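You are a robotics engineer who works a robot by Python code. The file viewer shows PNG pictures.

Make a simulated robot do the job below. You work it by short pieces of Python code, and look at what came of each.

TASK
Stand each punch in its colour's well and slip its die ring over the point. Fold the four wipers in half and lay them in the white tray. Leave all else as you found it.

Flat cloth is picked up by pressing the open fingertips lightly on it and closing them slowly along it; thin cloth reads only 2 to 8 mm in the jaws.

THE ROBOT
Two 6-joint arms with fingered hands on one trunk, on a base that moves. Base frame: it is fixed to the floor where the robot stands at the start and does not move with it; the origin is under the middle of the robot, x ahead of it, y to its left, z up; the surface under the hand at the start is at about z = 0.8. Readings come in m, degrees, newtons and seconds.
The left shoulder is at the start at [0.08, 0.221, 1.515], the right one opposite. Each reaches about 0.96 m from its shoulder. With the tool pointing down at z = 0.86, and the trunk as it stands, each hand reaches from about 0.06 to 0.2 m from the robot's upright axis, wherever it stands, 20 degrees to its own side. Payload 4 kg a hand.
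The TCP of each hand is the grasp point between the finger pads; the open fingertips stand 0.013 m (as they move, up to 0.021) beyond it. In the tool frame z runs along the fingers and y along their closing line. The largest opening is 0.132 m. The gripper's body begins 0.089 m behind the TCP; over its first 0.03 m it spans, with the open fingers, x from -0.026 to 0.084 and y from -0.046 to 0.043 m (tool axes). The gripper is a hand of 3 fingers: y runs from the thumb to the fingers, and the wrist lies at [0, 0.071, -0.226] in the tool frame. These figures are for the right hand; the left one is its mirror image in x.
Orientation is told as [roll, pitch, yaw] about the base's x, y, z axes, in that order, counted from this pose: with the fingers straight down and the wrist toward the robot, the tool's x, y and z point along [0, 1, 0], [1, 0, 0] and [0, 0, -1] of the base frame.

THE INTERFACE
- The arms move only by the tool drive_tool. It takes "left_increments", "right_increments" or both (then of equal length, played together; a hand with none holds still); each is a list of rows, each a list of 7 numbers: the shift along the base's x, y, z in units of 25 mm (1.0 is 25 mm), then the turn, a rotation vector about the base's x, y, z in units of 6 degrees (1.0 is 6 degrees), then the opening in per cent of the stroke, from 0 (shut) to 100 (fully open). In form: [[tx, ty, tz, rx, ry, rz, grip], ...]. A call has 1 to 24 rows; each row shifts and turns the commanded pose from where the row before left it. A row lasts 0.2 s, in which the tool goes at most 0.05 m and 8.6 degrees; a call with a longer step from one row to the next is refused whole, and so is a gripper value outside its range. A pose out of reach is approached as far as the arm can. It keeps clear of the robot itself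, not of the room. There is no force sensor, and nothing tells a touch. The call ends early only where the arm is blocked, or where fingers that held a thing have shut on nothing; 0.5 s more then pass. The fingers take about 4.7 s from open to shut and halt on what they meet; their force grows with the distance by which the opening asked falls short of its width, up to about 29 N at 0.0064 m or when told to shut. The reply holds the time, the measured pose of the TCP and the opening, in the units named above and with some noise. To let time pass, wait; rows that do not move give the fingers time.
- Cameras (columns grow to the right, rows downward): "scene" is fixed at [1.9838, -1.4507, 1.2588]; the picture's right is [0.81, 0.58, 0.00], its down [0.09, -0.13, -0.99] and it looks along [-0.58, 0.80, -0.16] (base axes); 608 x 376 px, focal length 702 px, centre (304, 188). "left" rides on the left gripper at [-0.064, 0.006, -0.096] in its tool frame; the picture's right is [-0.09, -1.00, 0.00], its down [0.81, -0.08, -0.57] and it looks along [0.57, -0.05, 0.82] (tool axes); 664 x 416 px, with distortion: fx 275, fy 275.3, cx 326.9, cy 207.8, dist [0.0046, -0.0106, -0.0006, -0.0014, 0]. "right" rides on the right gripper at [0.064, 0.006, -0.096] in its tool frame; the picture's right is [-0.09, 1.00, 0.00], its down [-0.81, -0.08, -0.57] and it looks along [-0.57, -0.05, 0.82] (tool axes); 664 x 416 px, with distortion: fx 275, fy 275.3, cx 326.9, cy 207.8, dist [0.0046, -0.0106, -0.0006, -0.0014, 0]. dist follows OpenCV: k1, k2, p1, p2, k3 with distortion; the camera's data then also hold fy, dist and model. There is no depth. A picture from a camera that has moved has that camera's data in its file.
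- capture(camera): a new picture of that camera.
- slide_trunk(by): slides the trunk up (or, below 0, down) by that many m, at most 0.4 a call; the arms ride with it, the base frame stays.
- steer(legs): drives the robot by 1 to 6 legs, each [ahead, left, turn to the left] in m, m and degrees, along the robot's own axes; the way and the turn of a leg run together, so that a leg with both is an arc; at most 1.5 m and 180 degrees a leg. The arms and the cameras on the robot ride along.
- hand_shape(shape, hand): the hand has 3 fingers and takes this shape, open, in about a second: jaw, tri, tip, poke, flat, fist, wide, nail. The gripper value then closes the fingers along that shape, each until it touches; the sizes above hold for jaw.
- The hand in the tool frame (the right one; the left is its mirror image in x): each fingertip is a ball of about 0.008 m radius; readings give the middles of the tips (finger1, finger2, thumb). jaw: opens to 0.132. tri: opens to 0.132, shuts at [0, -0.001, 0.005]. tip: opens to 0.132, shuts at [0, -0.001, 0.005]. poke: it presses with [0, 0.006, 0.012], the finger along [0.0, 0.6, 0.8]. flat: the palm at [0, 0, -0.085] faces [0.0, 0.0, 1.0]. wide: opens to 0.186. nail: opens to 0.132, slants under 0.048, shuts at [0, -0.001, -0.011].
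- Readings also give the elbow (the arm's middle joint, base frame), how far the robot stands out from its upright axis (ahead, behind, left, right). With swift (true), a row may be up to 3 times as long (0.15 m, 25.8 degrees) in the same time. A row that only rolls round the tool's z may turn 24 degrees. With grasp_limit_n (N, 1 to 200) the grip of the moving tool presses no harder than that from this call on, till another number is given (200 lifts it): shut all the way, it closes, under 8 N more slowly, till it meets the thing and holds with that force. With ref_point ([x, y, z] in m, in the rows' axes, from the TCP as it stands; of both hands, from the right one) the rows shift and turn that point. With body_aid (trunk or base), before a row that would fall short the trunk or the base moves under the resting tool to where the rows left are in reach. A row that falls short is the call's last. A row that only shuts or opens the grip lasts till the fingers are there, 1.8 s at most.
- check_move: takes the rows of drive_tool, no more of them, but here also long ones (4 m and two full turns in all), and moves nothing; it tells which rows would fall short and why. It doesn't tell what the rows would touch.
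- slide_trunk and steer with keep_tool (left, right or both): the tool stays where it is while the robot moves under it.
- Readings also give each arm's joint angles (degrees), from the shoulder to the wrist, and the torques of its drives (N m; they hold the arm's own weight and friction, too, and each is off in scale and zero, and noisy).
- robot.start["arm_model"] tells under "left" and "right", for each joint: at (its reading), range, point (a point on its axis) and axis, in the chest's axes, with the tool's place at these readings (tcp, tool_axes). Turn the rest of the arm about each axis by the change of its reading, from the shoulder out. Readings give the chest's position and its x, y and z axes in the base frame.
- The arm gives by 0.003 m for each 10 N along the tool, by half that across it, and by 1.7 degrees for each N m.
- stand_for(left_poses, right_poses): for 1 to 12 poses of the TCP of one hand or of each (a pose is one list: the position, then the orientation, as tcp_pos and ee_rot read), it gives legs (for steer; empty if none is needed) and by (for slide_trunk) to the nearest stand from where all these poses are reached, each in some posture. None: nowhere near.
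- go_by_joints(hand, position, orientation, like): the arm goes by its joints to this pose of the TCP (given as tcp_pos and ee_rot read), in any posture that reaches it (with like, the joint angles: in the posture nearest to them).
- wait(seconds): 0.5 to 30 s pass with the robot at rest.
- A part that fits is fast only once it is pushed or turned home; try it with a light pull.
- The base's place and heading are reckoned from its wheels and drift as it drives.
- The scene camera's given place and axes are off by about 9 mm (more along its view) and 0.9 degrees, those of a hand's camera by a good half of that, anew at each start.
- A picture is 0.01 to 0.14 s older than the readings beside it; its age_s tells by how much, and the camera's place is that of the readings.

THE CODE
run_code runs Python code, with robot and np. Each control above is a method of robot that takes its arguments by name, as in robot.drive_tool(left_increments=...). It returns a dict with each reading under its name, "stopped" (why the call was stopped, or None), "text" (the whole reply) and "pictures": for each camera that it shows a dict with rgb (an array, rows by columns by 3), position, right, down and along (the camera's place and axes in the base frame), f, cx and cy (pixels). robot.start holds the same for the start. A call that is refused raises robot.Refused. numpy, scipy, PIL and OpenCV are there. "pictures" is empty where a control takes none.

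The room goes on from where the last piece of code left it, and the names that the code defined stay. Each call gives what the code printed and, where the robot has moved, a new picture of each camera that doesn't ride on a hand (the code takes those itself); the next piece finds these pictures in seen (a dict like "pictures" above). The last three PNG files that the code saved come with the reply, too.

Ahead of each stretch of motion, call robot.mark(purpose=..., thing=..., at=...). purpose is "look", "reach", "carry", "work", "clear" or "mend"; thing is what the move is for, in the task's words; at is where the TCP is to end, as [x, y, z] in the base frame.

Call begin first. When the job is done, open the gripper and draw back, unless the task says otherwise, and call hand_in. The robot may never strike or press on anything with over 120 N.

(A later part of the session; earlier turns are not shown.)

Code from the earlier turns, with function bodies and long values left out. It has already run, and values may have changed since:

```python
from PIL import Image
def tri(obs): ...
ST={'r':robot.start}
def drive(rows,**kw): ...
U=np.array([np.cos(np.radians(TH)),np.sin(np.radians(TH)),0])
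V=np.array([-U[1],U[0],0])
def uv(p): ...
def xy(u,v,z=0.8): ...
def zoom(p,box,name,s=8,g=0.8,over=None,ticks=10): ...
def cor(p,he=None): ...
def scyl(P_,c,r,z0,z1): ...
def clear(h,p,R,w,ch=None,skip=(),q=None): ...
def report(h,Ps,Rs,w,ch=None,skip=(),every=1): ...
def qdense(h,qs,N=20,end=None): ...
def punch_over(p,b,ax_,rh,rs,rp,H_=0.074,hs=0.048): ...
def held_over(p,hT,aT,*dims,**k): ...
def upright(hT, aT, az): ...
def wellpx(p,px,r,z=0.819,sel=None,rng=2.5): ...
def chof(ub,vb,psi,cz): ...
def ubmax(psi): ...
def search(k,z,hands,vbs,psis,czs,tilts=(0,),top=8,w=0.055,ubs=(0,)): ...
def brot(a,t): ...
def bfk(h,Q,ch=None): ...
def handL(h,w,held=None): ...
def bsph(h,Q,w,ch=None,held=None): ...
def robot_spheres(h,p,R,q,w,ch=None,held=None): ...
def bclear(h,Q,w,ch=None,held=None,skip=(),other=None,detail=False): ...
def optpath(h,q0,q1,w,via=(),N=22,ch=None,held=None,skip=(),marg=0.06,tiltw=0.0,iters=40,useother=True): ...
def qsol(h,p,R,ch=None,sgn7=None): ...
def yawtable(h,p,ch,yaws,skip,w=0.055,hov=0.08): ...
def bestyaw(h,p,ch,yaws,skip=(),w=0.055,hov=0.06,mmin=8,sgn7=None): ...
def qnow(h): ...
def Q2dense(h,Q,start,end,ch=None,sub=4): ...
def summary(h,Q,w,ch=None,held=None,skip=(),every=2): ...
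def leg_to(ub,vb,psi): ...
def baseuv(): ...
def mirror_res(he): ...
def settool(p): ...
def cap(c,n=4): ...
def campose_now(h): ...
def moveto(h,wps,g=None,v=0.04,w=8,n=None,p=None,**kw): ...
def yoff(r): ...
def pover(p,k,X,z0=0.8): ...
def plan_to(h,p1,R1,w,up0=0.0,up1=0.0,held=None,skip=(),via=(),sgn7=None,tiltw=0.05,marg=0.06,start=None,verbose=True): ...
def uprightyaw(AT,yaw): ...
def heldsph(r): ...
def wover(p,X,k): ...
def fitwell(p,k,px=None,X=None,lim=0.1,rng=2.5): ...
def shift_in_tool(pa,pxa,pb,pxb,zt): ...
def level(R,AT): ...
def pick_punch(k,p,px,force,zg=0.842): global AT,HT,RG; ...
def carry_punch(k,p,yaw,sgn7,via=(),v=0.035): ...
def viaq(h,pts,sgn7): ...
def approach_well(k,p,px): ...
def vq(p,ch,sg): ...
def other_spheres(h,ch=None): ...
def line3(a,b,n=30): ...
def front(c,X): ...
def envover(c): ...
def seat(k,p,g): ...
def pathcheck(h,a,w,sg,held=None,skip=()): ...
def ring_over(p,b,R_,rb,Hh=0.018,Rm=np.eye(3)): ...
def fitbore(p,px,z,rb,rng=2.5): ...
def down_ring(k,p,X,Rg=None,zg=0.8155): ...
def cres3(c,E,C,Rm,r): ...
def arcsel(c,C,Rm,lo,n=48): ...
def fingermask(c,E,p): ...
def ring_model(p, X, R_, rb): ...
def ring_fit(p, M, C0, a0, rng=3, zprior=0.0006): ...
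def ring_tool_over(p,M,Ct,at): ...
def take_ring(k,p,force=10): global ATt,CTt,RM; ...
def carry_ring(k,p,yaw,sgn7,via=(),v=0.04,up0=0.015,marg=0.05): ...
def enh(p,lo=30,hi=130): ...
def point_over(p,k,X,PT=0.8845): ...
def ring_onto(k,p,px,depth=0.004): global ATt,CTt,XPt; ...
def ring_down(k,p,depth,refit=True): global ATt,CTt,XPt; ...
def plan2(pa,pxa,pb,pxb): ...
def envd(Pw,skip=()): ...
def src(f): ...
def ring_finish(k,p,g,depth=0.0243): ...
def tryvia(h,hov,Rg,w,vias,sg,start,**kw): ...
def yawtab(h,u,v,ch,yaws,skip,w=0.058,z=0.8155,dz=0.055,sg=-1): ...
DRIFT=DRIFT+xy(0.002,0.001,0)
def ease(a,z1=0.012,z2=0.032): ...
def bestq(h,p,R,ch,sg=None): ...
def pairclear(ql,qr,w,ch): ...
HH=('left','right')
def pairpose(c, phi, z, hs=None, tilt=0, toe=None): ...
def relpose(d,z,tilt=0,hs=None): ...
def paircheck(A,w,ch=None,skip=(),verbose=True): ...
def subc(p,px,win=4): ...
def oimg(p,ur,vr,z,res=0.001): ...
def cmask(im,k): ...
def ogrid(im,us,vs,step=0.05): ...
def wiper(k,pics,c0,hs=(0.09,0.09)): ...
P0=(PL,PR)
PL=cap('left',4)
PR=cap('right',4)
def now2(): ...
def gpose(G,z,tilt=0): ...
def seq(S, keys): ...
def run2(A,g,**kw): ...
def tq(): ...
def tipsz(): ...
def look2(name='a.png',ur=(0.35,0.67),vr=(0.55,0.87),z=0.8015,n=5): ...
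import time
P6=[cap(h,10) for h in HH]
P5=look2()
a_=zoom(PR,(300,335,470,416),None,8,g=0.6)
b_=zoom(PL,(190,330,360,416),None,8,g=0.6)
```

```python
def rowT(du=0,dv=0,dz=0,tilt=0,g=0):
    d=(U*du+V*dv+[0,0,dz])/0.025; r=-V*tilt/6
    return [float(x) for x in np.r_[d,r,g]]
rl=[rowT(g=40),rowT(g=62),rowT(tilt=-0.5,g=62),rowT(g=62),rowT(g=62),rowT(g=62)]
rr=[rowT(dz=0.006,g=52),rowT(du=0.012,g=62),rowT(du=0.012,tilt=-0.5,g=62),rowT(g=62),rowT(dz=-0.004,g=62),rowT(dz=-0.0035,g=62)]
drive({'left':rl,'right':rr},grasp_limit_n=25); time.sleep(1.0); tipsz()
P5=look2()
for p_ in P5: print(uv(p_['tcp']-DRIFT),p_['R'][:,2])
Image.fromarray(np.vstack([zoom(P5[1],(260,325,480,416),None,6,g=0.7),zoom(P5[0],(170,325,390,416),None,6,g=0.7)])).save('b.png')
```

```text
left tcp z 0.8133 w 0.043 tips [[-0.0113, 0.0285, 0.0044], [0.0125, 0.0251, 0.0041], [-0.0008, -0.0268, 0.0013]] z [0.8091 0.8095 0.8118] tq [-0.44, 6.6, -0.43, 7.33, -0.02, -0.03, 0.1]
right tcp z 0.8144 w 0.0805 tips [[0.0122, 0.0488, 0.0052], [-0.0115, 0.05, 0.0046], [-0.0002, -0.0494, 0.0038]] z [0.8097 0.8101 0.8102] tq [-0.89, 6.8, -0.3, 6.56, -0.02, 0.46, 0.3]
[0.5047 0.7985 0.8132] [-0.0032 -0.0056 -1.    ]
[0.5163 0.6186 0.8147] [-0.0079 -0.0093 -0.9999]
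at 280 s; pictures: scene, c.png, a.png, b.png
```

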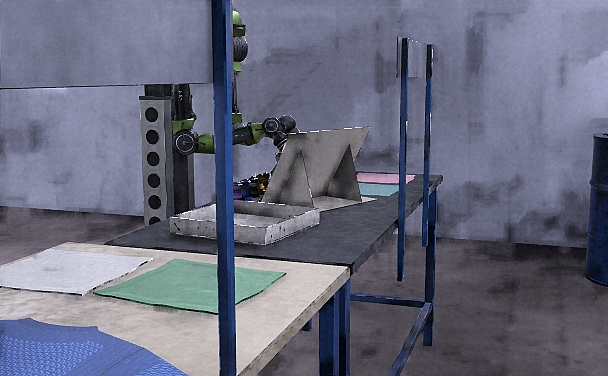

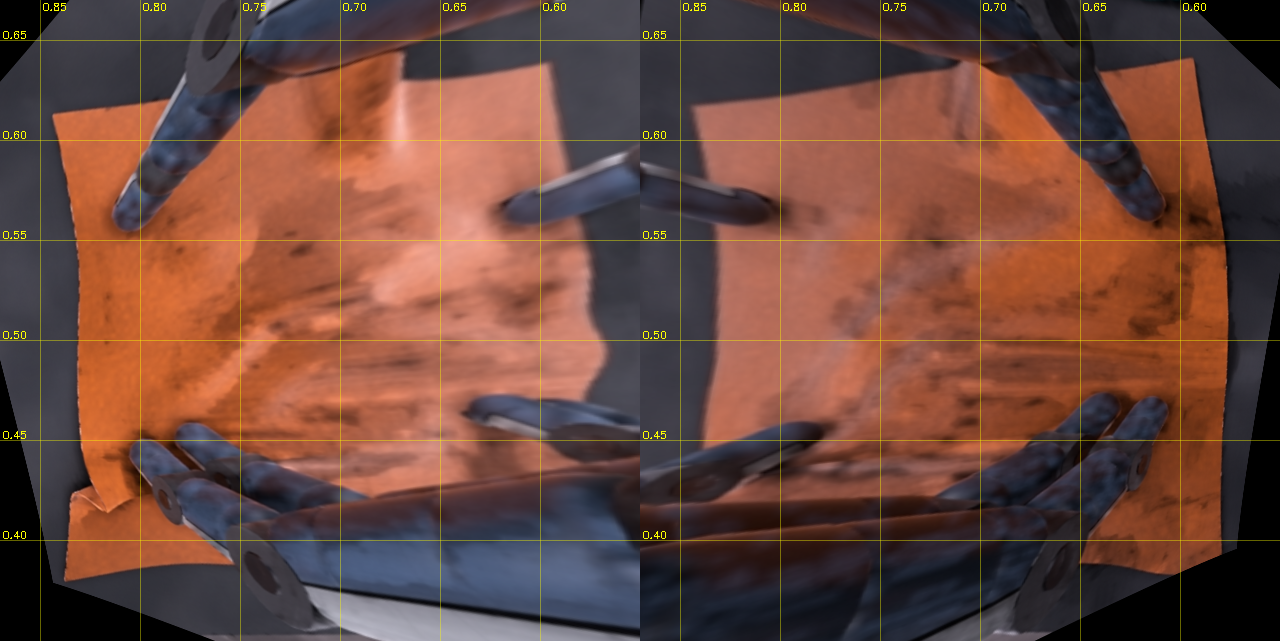

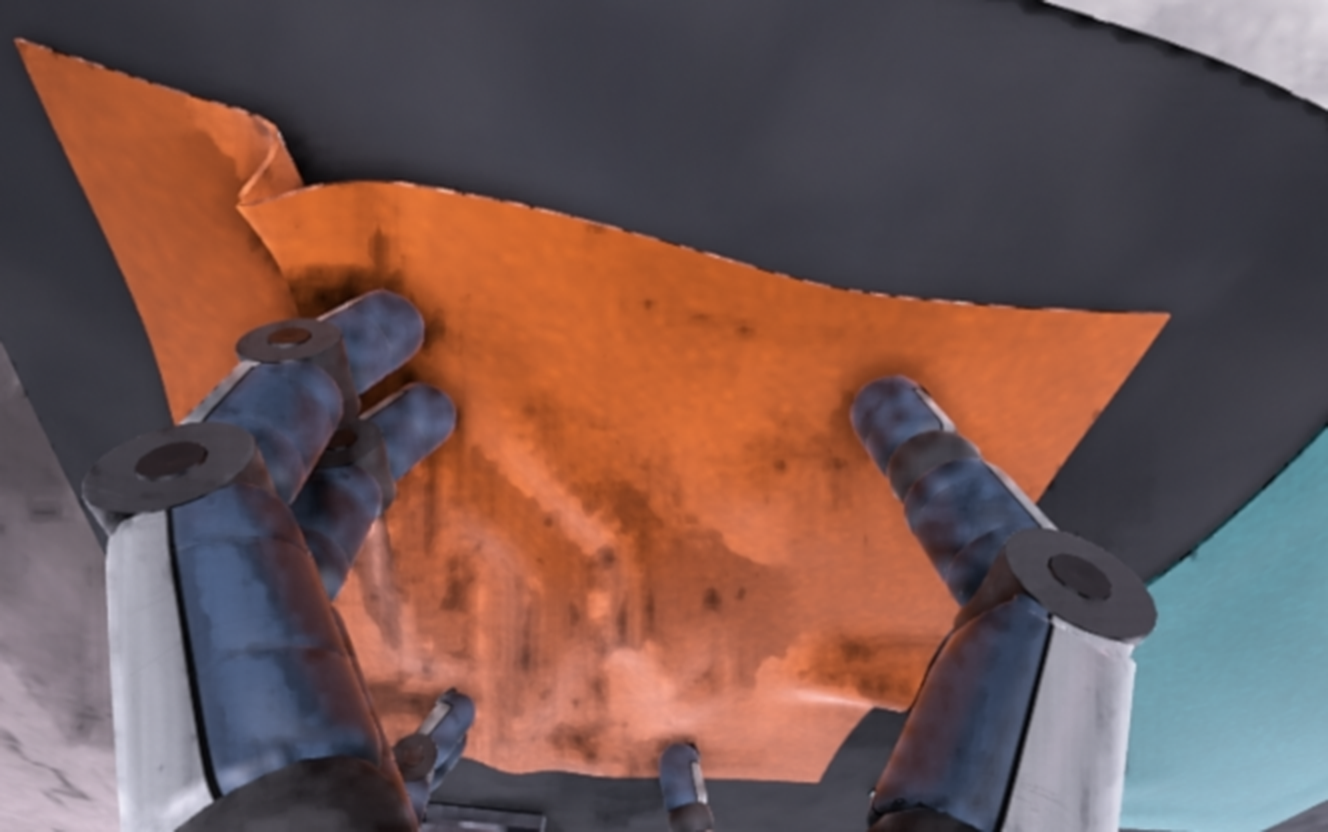

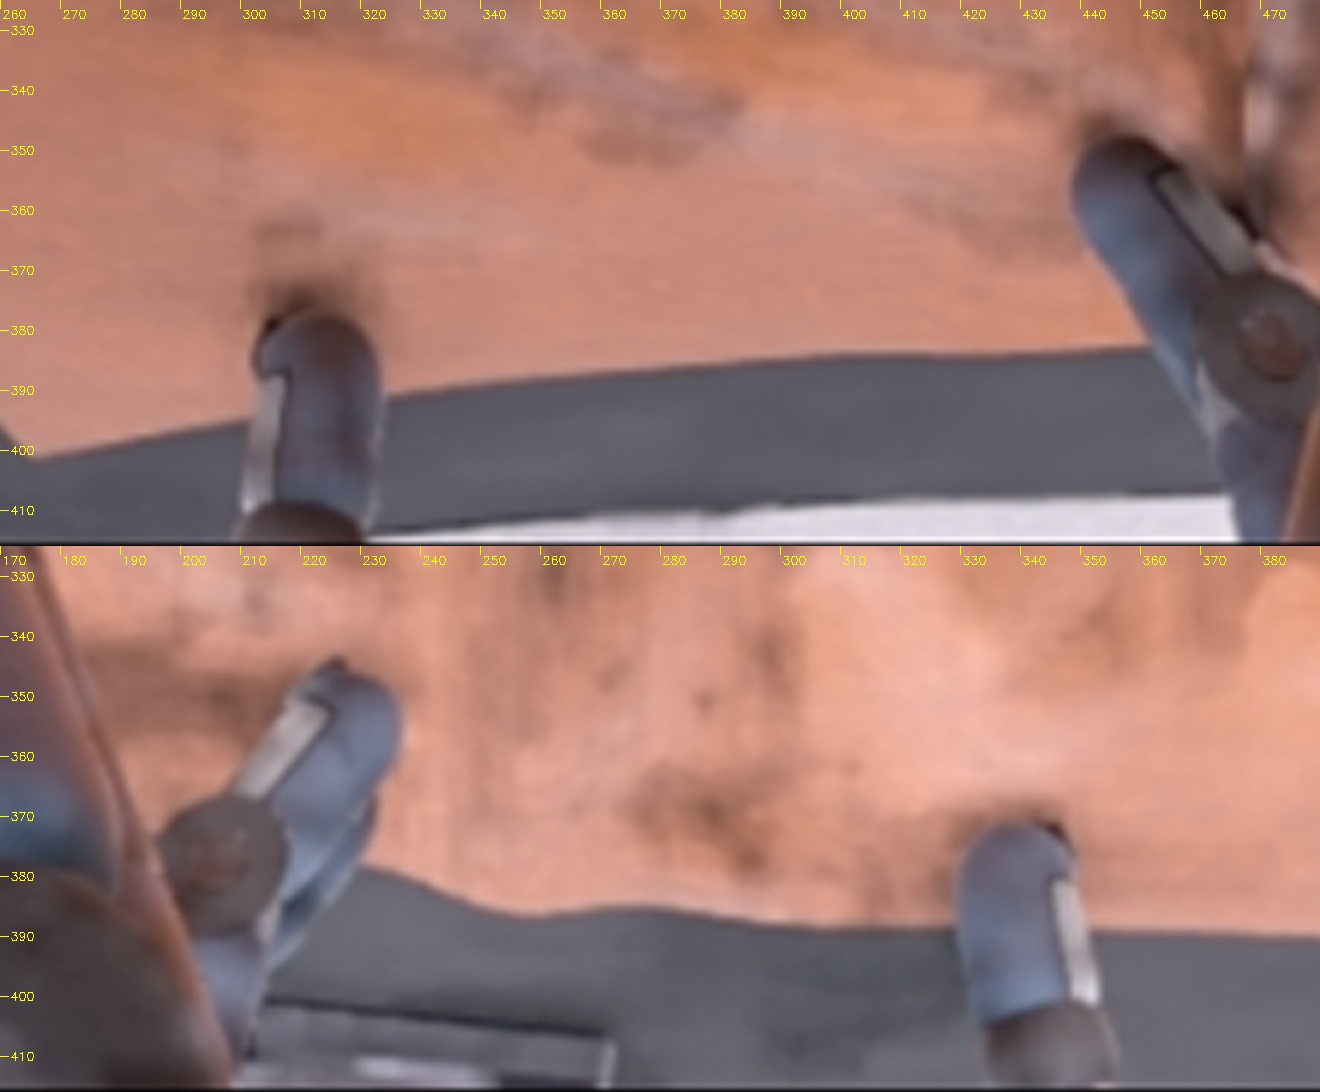

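```python
rl=[rowT(dz=0.007,g=62),rowT(du=-0.008,g=62),rowT(du=-0.008,g=62),rowT(g=62),rowT(g=62),rowT(dz=-0.003,g=62),rowT(dz=-0.0028,g=62)]
rr=[rowT(dz=0.0012,g=62)]+[rowT(g=62)]*6
drive({'left':rl,'right':rr}); tipsz()
drive({'right':[rowT(g=42)]}); time.sleep(0.8); tipsz()
def sides(P_): Image.fromarray(np.vstack([zoom(P_[1],(260,325,480,416),None,6,g=0.7),zoom(P_[0],(170,325,390,416),None,6,g=0.7)])).save('d.png')
def look3(**kw):
    P_=[cap(h,5) for h in HH]; ur=kw.get('ur',(0.35,0.67)); vr=kw.get('vr',(0.55,0.87))
    Image.fromarray(np.hstack([ogrid(*oimg(p_,ur,vr,kw.get('z',0.8015),0.0005)) for p_ in P_])).save('a.png')
    Image.fromarray(np.hstack([(255*(p_['rgb']/255.)**0.8).astype(np.uint8) for p_ in P_])).save('b.png'); sides(P_)
    for p_ in P_: print(p_['cam'],uv(p_['tcp']-DRIFT),p_['R'][:,2])
    return P_
P5=look3()
```

```text
left tcp z 0.8151 w 0.0835 tips [[-0.012, 0.05, 0.0052], [0.0119, 0.0507, 0.005], [-0.0002, -0.0502, 0.0034]] z [0.8103 0.8106 0.8113] tq [0.1, 7.22, -0.53, 7.0, -0.07, 0.36, 0.14]
right tcp z 0.8144 w 0.0704 tips [[0.0118, 0.0416, 0.0057], [-0.0125, 0.0425, 0.0047], [0.0003, -0.0445, 0.0043]] z [0.8091 0.8099 0.8098] tq [-0.73, 7.92, -0.36, 6.44, -0.14, 0.18, 0.18]
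STOPPED time: 283.8
left_tcp_pos: [0.2358, 0.9089, 0.8153]
left_ee_rot: [0.2, -0.8, -154.2]
left_gripper_width: 0.0821
left_shape: jaw
left_fingertips: [[-0.0114, 0.049, 0.0064], [0.0114, 0.0476, 0.0052], [-0.0002, -0.0502, 0.0034]]
left_joint angles: [-25.4, -7.4, 0.0, 112.8, -22.3, -72.8, -144.3]
left_joint torques: [-0.15, 7.19, -0.25, 8.37, -0.31, 0.44, 0.18]
left_elbow: [-0.162, 0.935, 0.988]
right_tcp_pos: [0.3131, 0.7455, 0.8151]
right_ee_rot: [0.6, -0.4, -168.0]
right_gripper_width: 0.0573
right_shape: jaw
right_fingertips: [[0.012, 0.0372, 0.0059], [-0.0116, 0.0366, 0.0045], [0.0004, -0.038, 
left tcp z 0.8153 w 0.0821 tips [[-0.0114, 0.049, 0.0064], [0.0114, 0.0476, 0.0052], [-0.0002, -0.0502, 0.0034]] z [0.8095 0.8108 0.8112] tq [-0.15, 7.19, -0.25, 8.37, -0.31, 0.44, 0.18]
right tcp z 0.8151 w 0.0573 tips [[0.012, 0.0372, 0.0059], [-0.0116, 0.0366, 0.0045], [0.0004, -0.038, 0.0037]] z [0.8096 0.8107 0.8111] tq [-0.66, 7.24, -0.46, 7.17, -0.14, -0.04, 0.29]
left [0.4882 0.798  0.815 ] [-0.0105 -0.0088 -0.9999]
right [0.5169 0.6192 0.8153] [-0.0066 -0.0099 -0.9999]
at 284 s; pictures: scene, a.png, b.png, d.png
```

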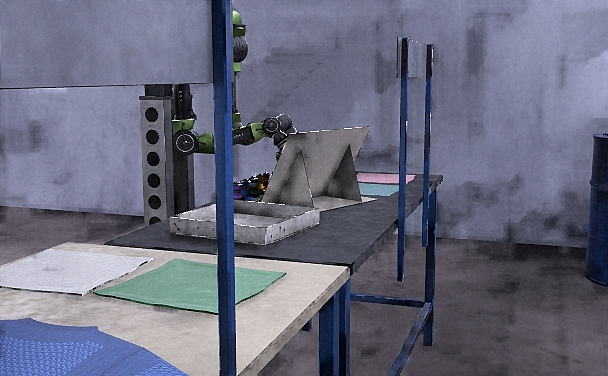

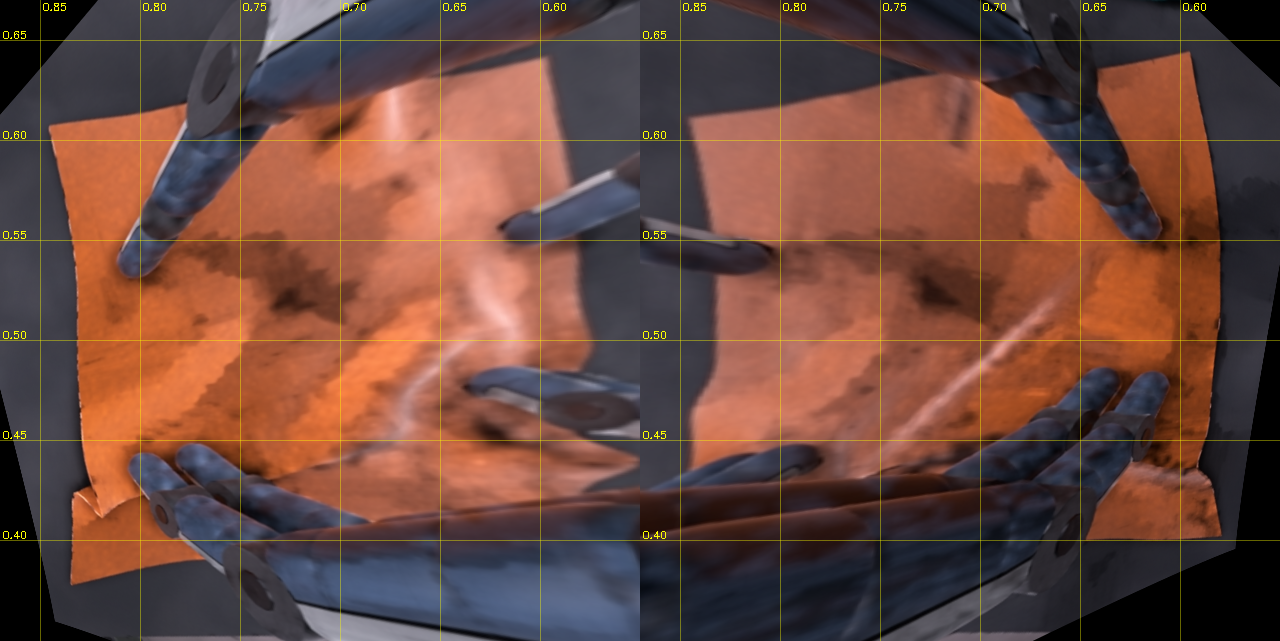

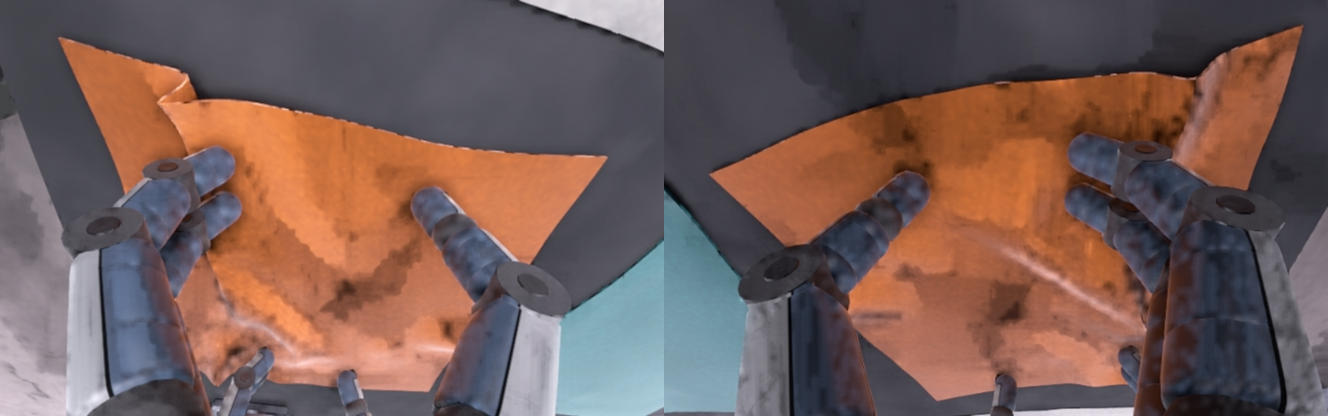

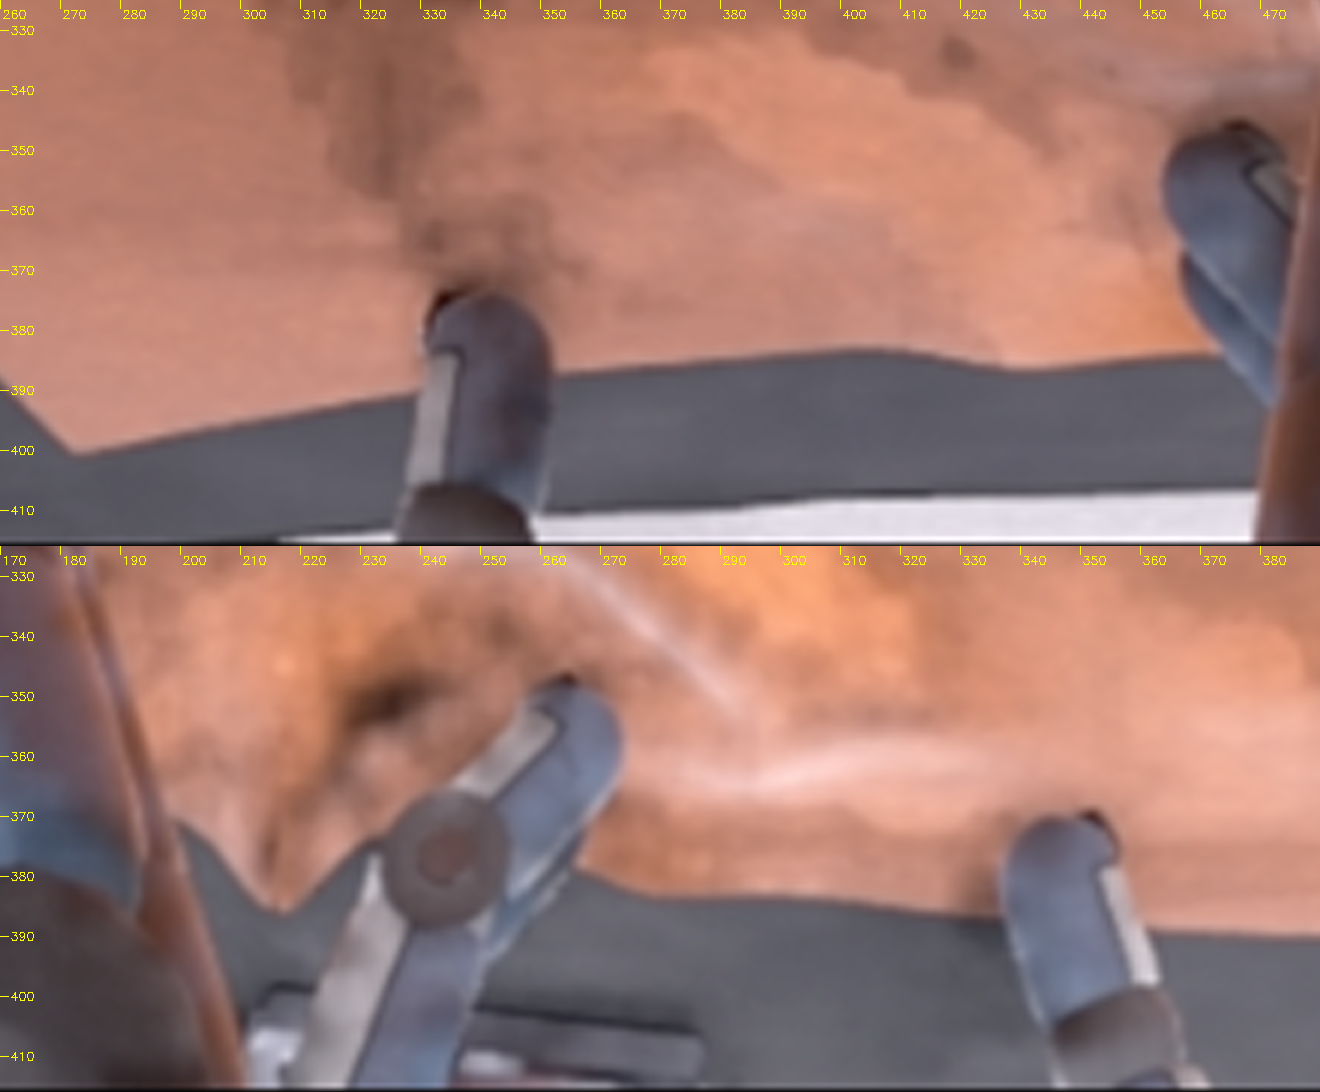

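```python
print(ST['r']['stopped']); print(ST['r']['text'][-700:])
P5=look2()
```

```text
stopped in row 1 (right hand): the held thing left the tool; the commanded pose is now the measured one
e: jaw
right_fingertips: [[0.012, 0.0372, 0.0059], [-0.0116, 0.0366, 0.0045], [0.0004, -0.038, 0.0037]]
right_joint angles: [-23.3, -3.7, 0.0, 109.0, -18.5, -70.1, -152.1]
right_joint torques: [-0.66, 7.24, -0.46, 7.17, -0.14, -0.04, 0.29]
right_elbow: [-0.019, 0.518, 0.988]
right joints allow a turn about the tool's z of: [80.0, -10.0]
trunk travel left (down, up): [-0.617, 0.223]
robot x, y, heading: [-0.1659, 0.6994, 15.8]
stands out: [0.55, 0.29, 0.32, 0.32]
chest position: [-0.1661, 0.7, 1.3647]
chest axes: [[0.9613, 0.2753, -0.0012], [-0.2753, 0.9614, -0.0001], [0.0011, 0.0004, 1.0]]
stopped in row 1 (right hand): the held thing left the tool; the commanded pose is now the measured one
at 284 s; pictures: c.png, a.png, b.png
```

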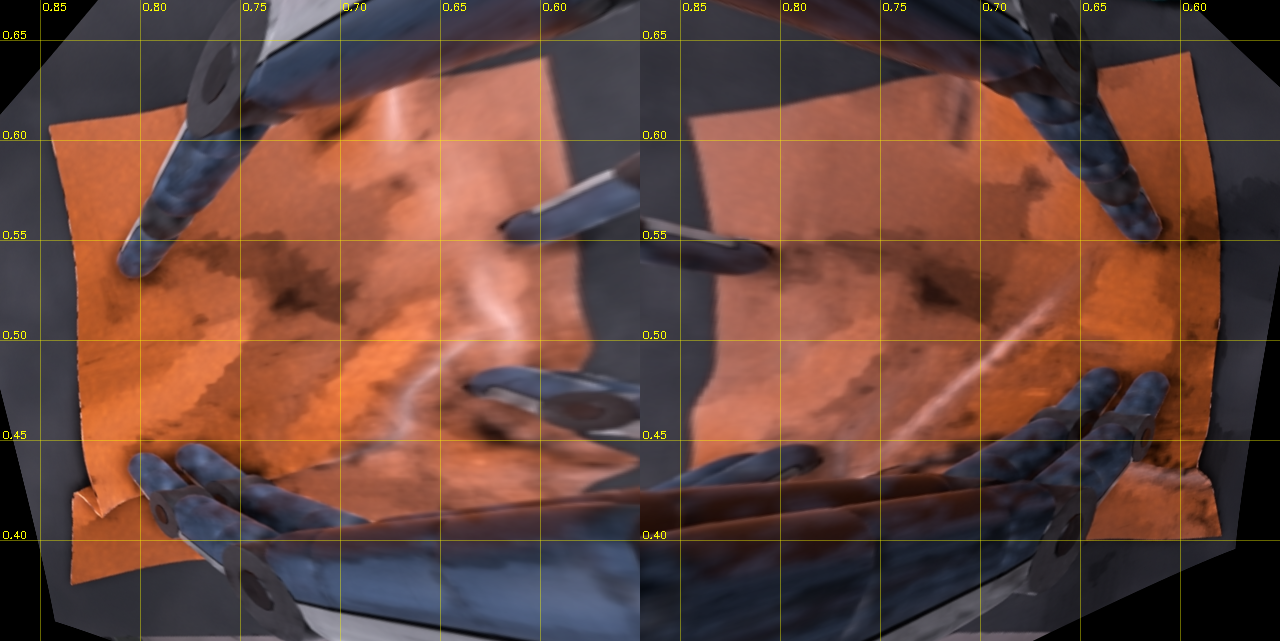

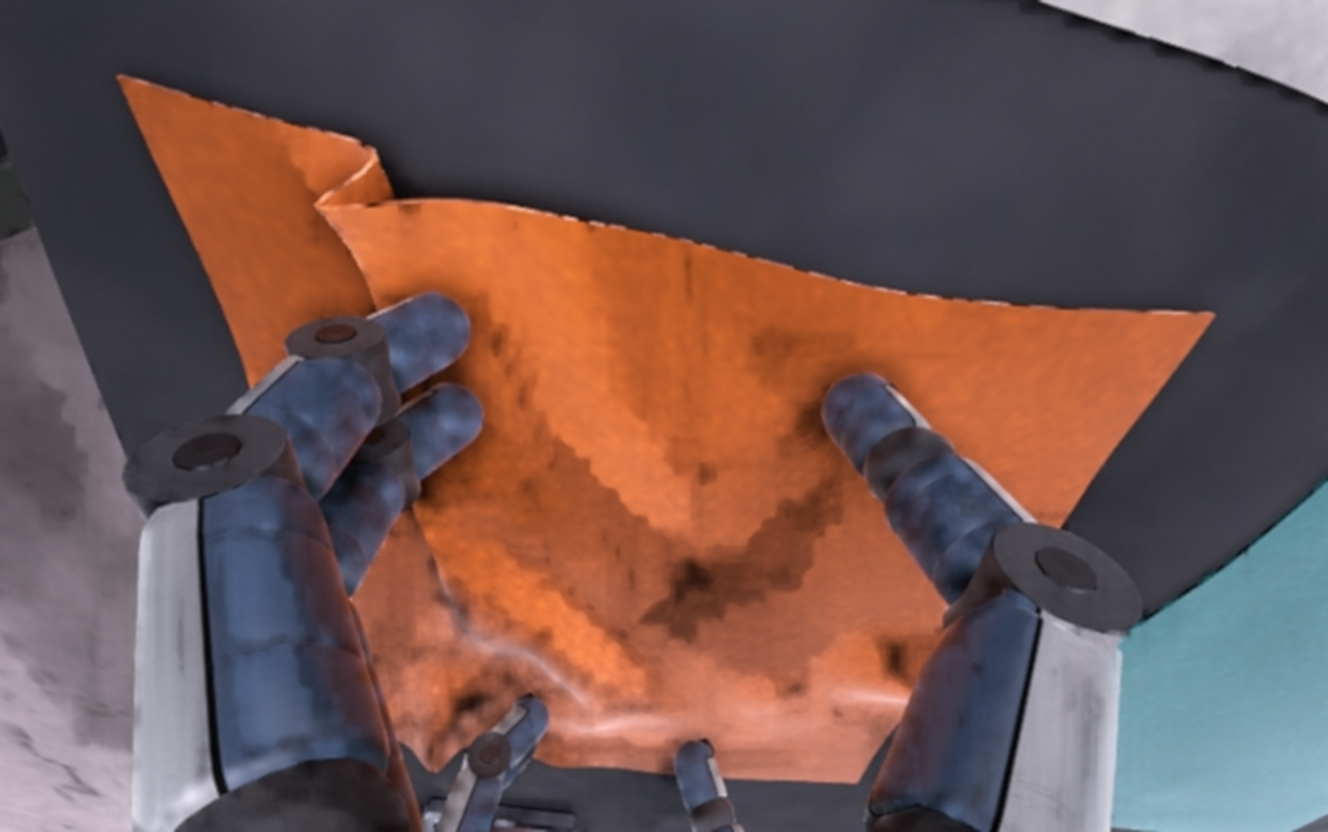

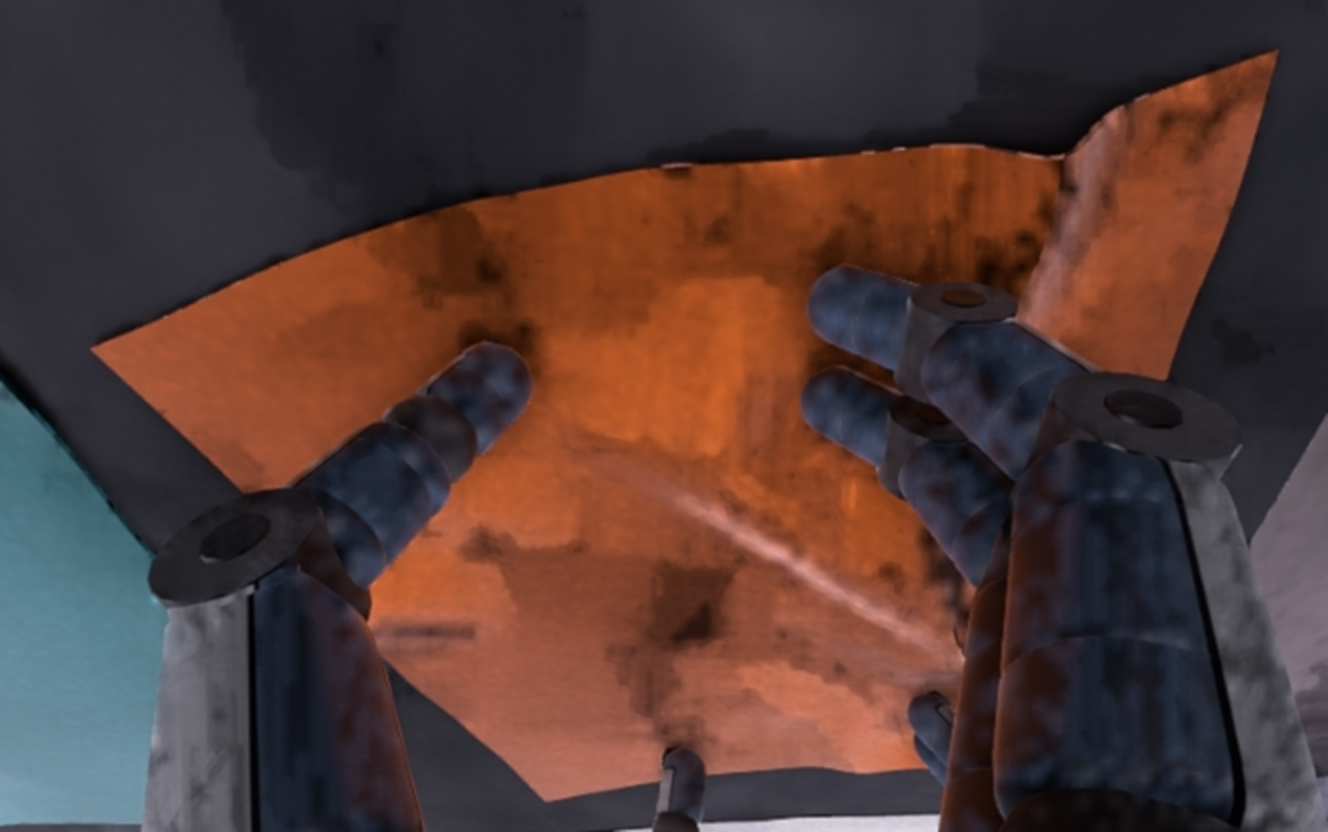

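```python
drive({'right':[rowT(dz=0.006,g=42),rowT(dz=0.004,du=-0.003,g=70),rowT(g=70)]})
drive({'left':[rowT(dz=-0.0025,tilt=-0.4,g=62),rowT(g=36),rowT(dz=0.003,g=36)]}); time.sleep(0.5); tipsz()
P5=look3()
```

```text
left tcp z 0.8151 w 0.0196 tips [[-0.0118, 0.0172, 0.0056], [0.0128, 0.0162, 0.0051], [0.0001, -0.0189, 0.0042]] z [0.8098 0.8103 0.8106] tq [0.19, 6.98, -0.64, 9.0, -0.28, 0.41, 0.06]
right tcp z 0.8245 w 0.092 tips [[0.0118, 0.0534, 0.0049], [-0.0119, 0.0532, 0.0055], [-0.0003, -0.0552, 0.0036]] z [0.8202 0.8193 0.8204] tq [-0.63, 8.9, -0.6, 7.86, -0.33, 0.37, 0.17]
left [0.4872 0.7988 0.8146] [-0.0141 -0.0102 -0.9998]
right [0.5134 0.6194 0.8248] [-0.0068 -0.0102 -0.9999]
at 287 s; pictures: scene, a.png, b.png, d.png
```

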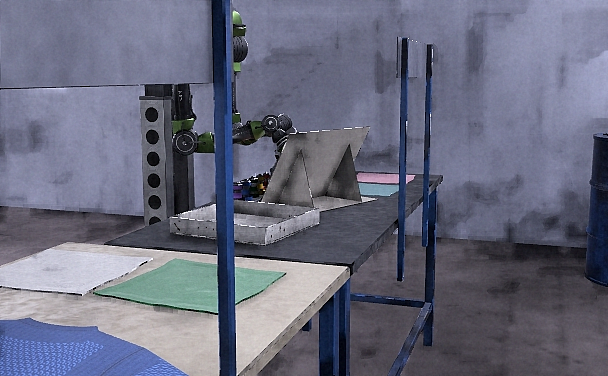

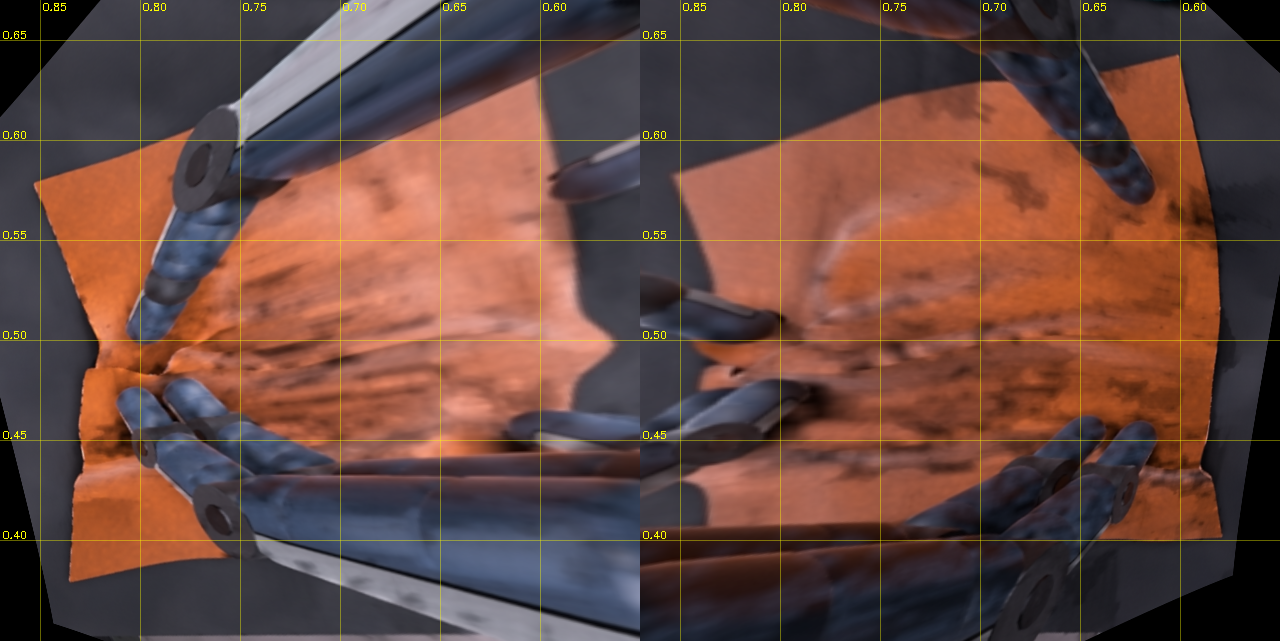

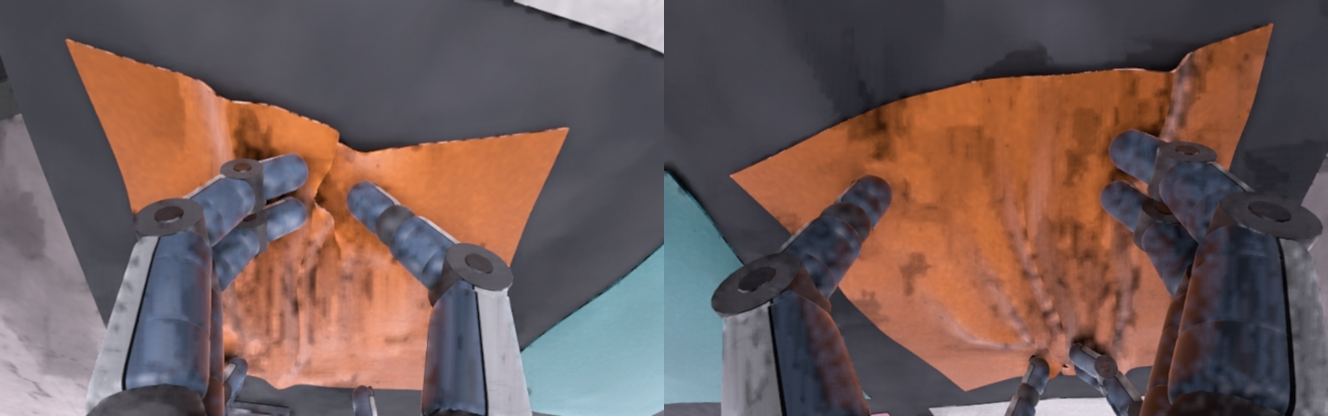

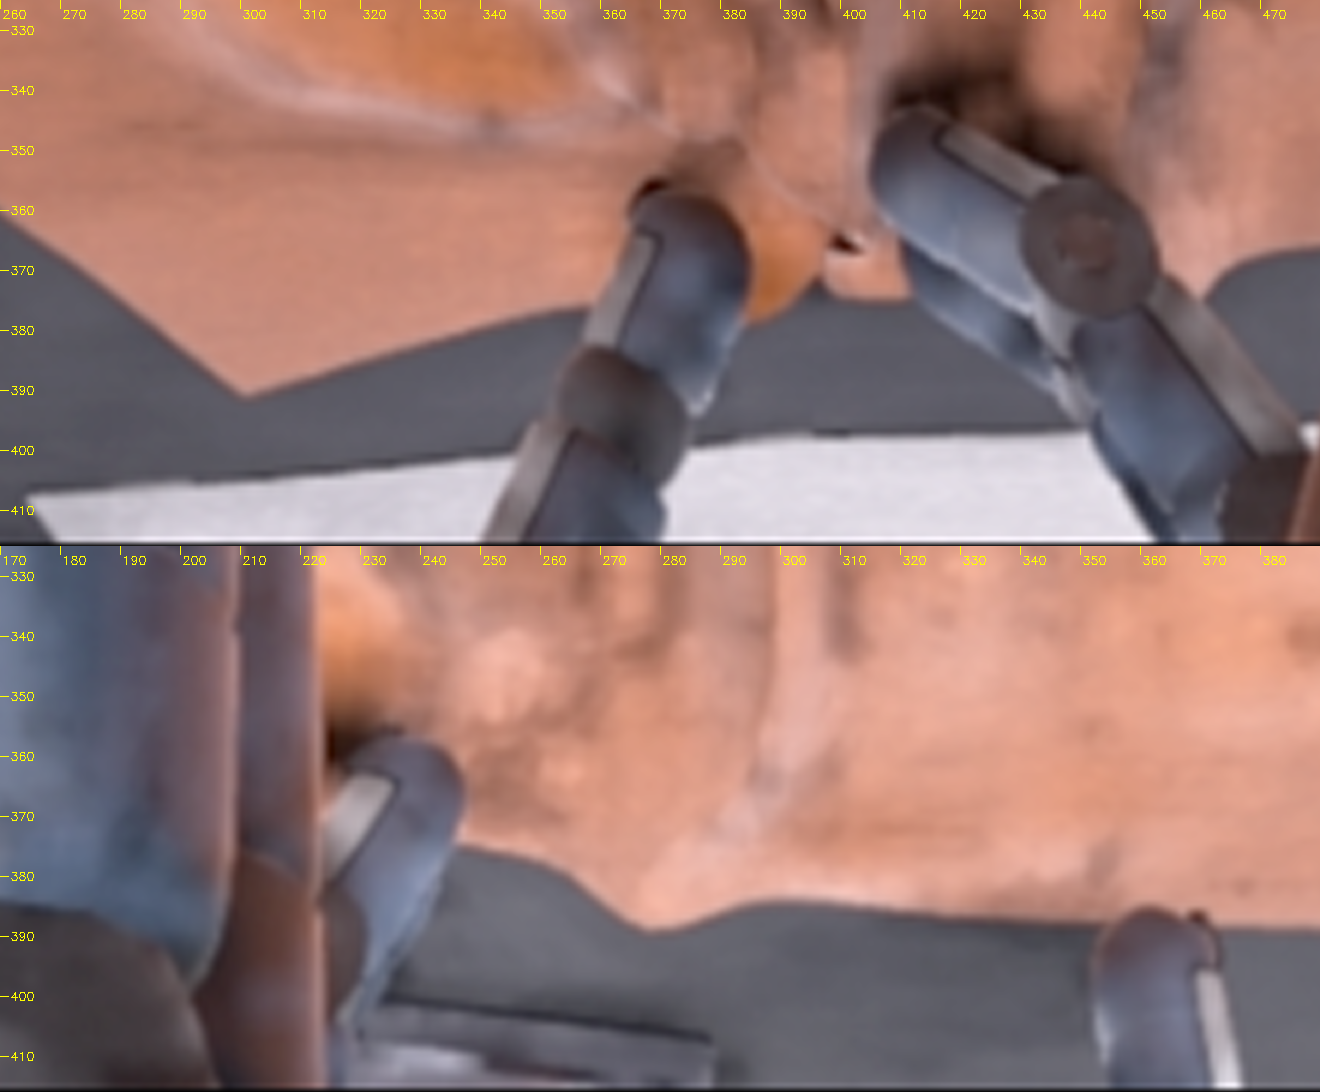

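```python
drive({'left':[rowT(g=0)],'right':[rowT(g=58)]},grasp_limit_n=20); tipsz()
robot.mark(purpose='work',thing='orange wiper',at=(xy(0.51,0.619,0.8125)+DRIFT).tolist())
drive({'right':[rowT(dz=-0.006,du=-0.003,tilt=-0.45,g=58),rowT(dz=-0.003,g=58),rowT(dz=-0.0033,g=58),rowT(g=20),rowT(g=0)]},grasp_limit_n=20); time.sleep(0.5); tipsz()
P5=look3()
```

```text
left tcp z 0.815 w 0.0083 tips [[-0.012, 0.0058, 0.0025], [0.0124, 0.0058, 0.0033], [0.0003, -0.0043, -0.0005]] z [0.8126 0.8118 0.8154] tq [-0.08, 8.03, -0.48, 8.66, -0.38, 0.38, 0.15]
right tcp z 0.8245 w 0.0759 tips [[0.0114, 0.0455, 0.0049], [-0.0125, 0.046, 0.0045], [-0.0003, -0.0465, 0.0038]] z [0.8201 0.8203 0.8203] tq [-0.56, 8.88, -0.47, 7.64, -0.3, 0.41, 0.22]
left tcp z 0.8151 w 0.0078 tips [[-0.012, 0.0058, 0.0025], [0.0124, 0.0058, 0.0033], [0.0003, -0.0043, -0.0005]] z [0.8127 0.8119 0.8155] tq [-0.03, 8.1, -0.5, 8.3, -0.36, 0.43, 0.07]
right tcp z 0.8127 w 0.0122 tips [[0.0124, 0.0049, 0.0023], [-0.0117, 0.0071, 0.0018], [0.0003, -0.0096, -0.0001]] z [0.8107 0.8108 0.8127] tq [-0.68, 8.47, -0.47, 7.77, -0.22, -0.02, 0.21]
left [0.4871 0.7988 0.8146] [-0.0139 -0.0101 -0.9999]
right [0.5105 0.6193 0.8131] [-0.0139 -0.0151 -0.9998]
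at 292 s; pictures: scene, a.png, b.png, d.png
```

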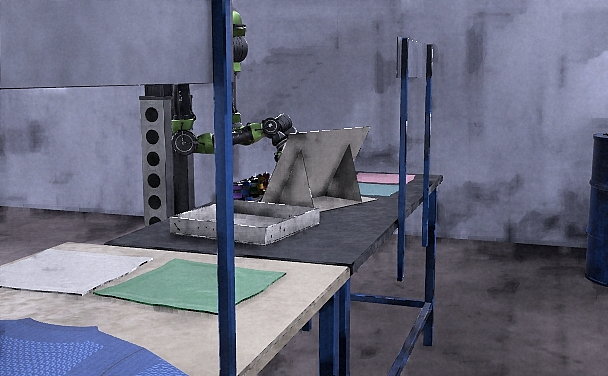

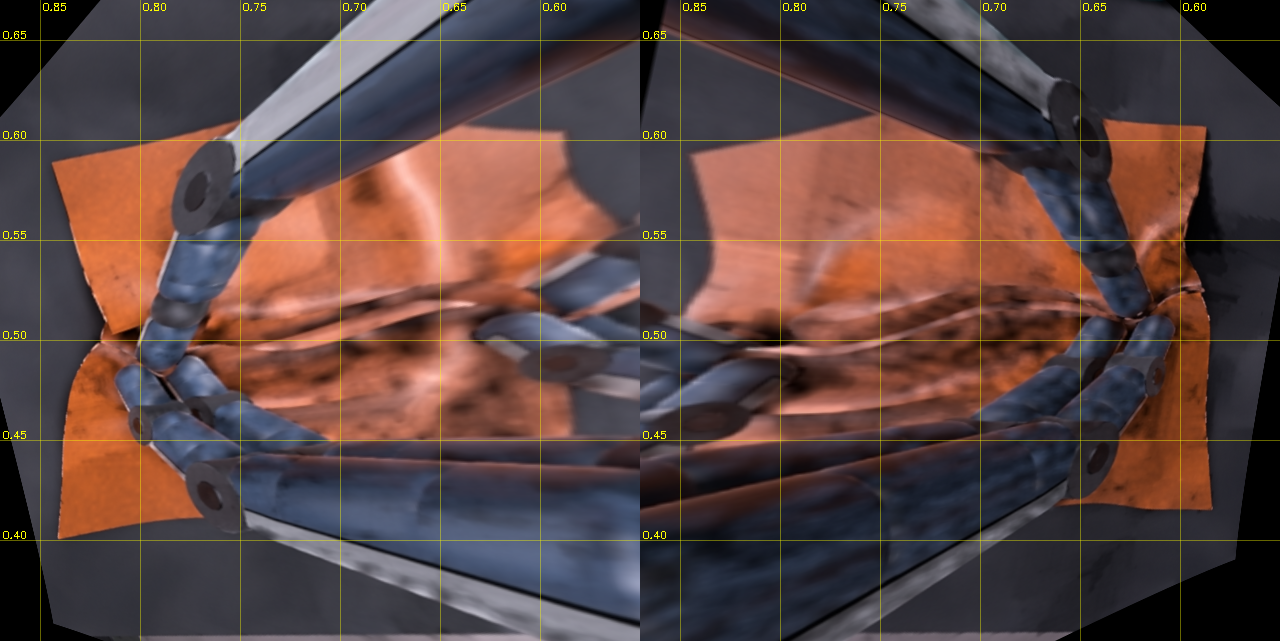

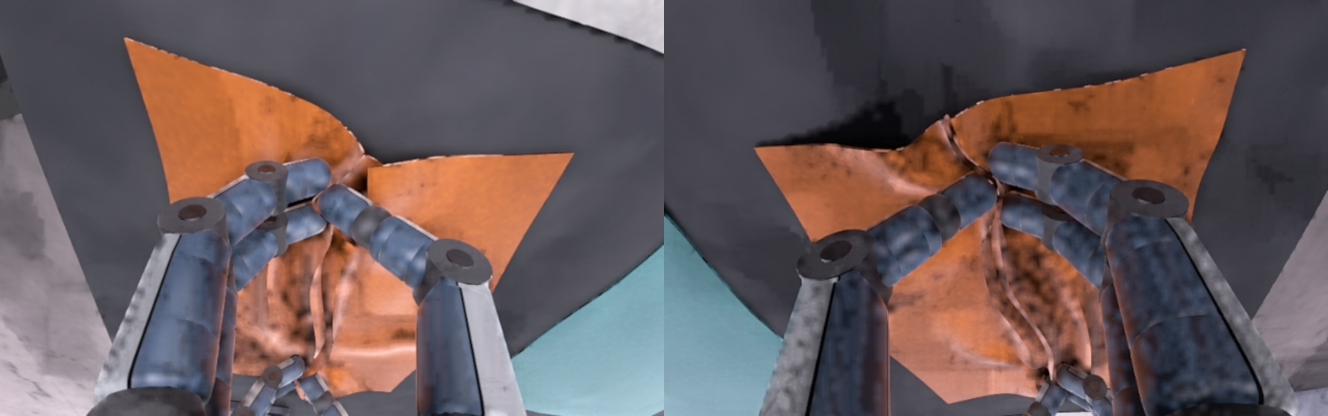

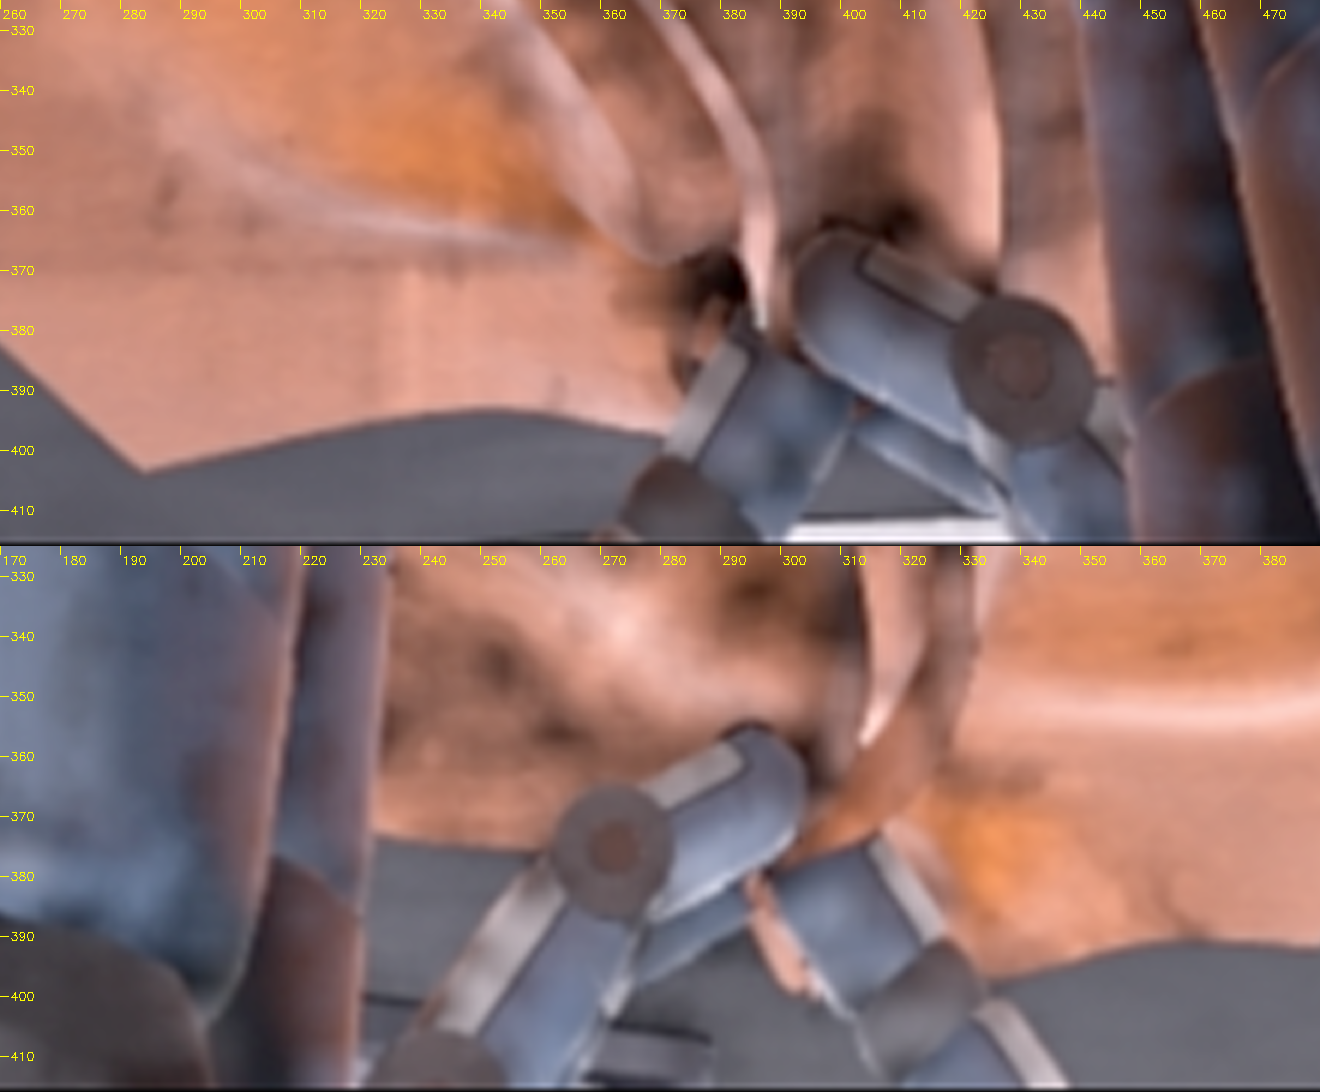

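```python
robot.mark(purpose='work',thing='orange wiper',at=(xy(0.50,0.618,0.97)+DRIFT).tolist())
S=now2(); G1={'left':(0.494,0.7995),'right':(0.504,0.6185)}; G2={'left':(0.50,0.80),'right':(0.50,0.618)}
A=seq(S,[(gpose({h:uv(S[h][0]-DRIFT)[:2] for h in HH},0.822),2),(gpose(G1,0.85),3)])
paircheck(A,0.02,skip=['table'])
run2(A,0); tipsz()
P5=look2()
```

```text
5 rows {'pair': 0.048, 'left': ((0.115, 'column', 'elbow'), 26.1, 3.0), 'right': ((0.053, 'p_red', 'cam'), 13.6, 3.3)}
left tcp z 0.8502 w 0.0078 tips [[-0.012, 0.0058, 0.0025], [0.0124, 0.0058, 0.0033], [0.0003, -0.0043, -0.0005]] z [0.8477 0.8469 0.8507] tq [0.2, 7.76, -0.3, 8.93, -0.28, 0.38, 0.07]
right tcp z 0.8487 w 0.0074 tips [[0.0122, 0.0044, 0.0044], [-0.0115, 0.0057, 0.003], [-0.0008, -0.0085, 0.0007]] z [0.8442 0.8457 0.848 ] tq [-0.33, 8.85, -0.3, 8.02, -0.34, 0.27, 0.16]
at 294 s; pictures: scene, c.png, a.png, b.png
```

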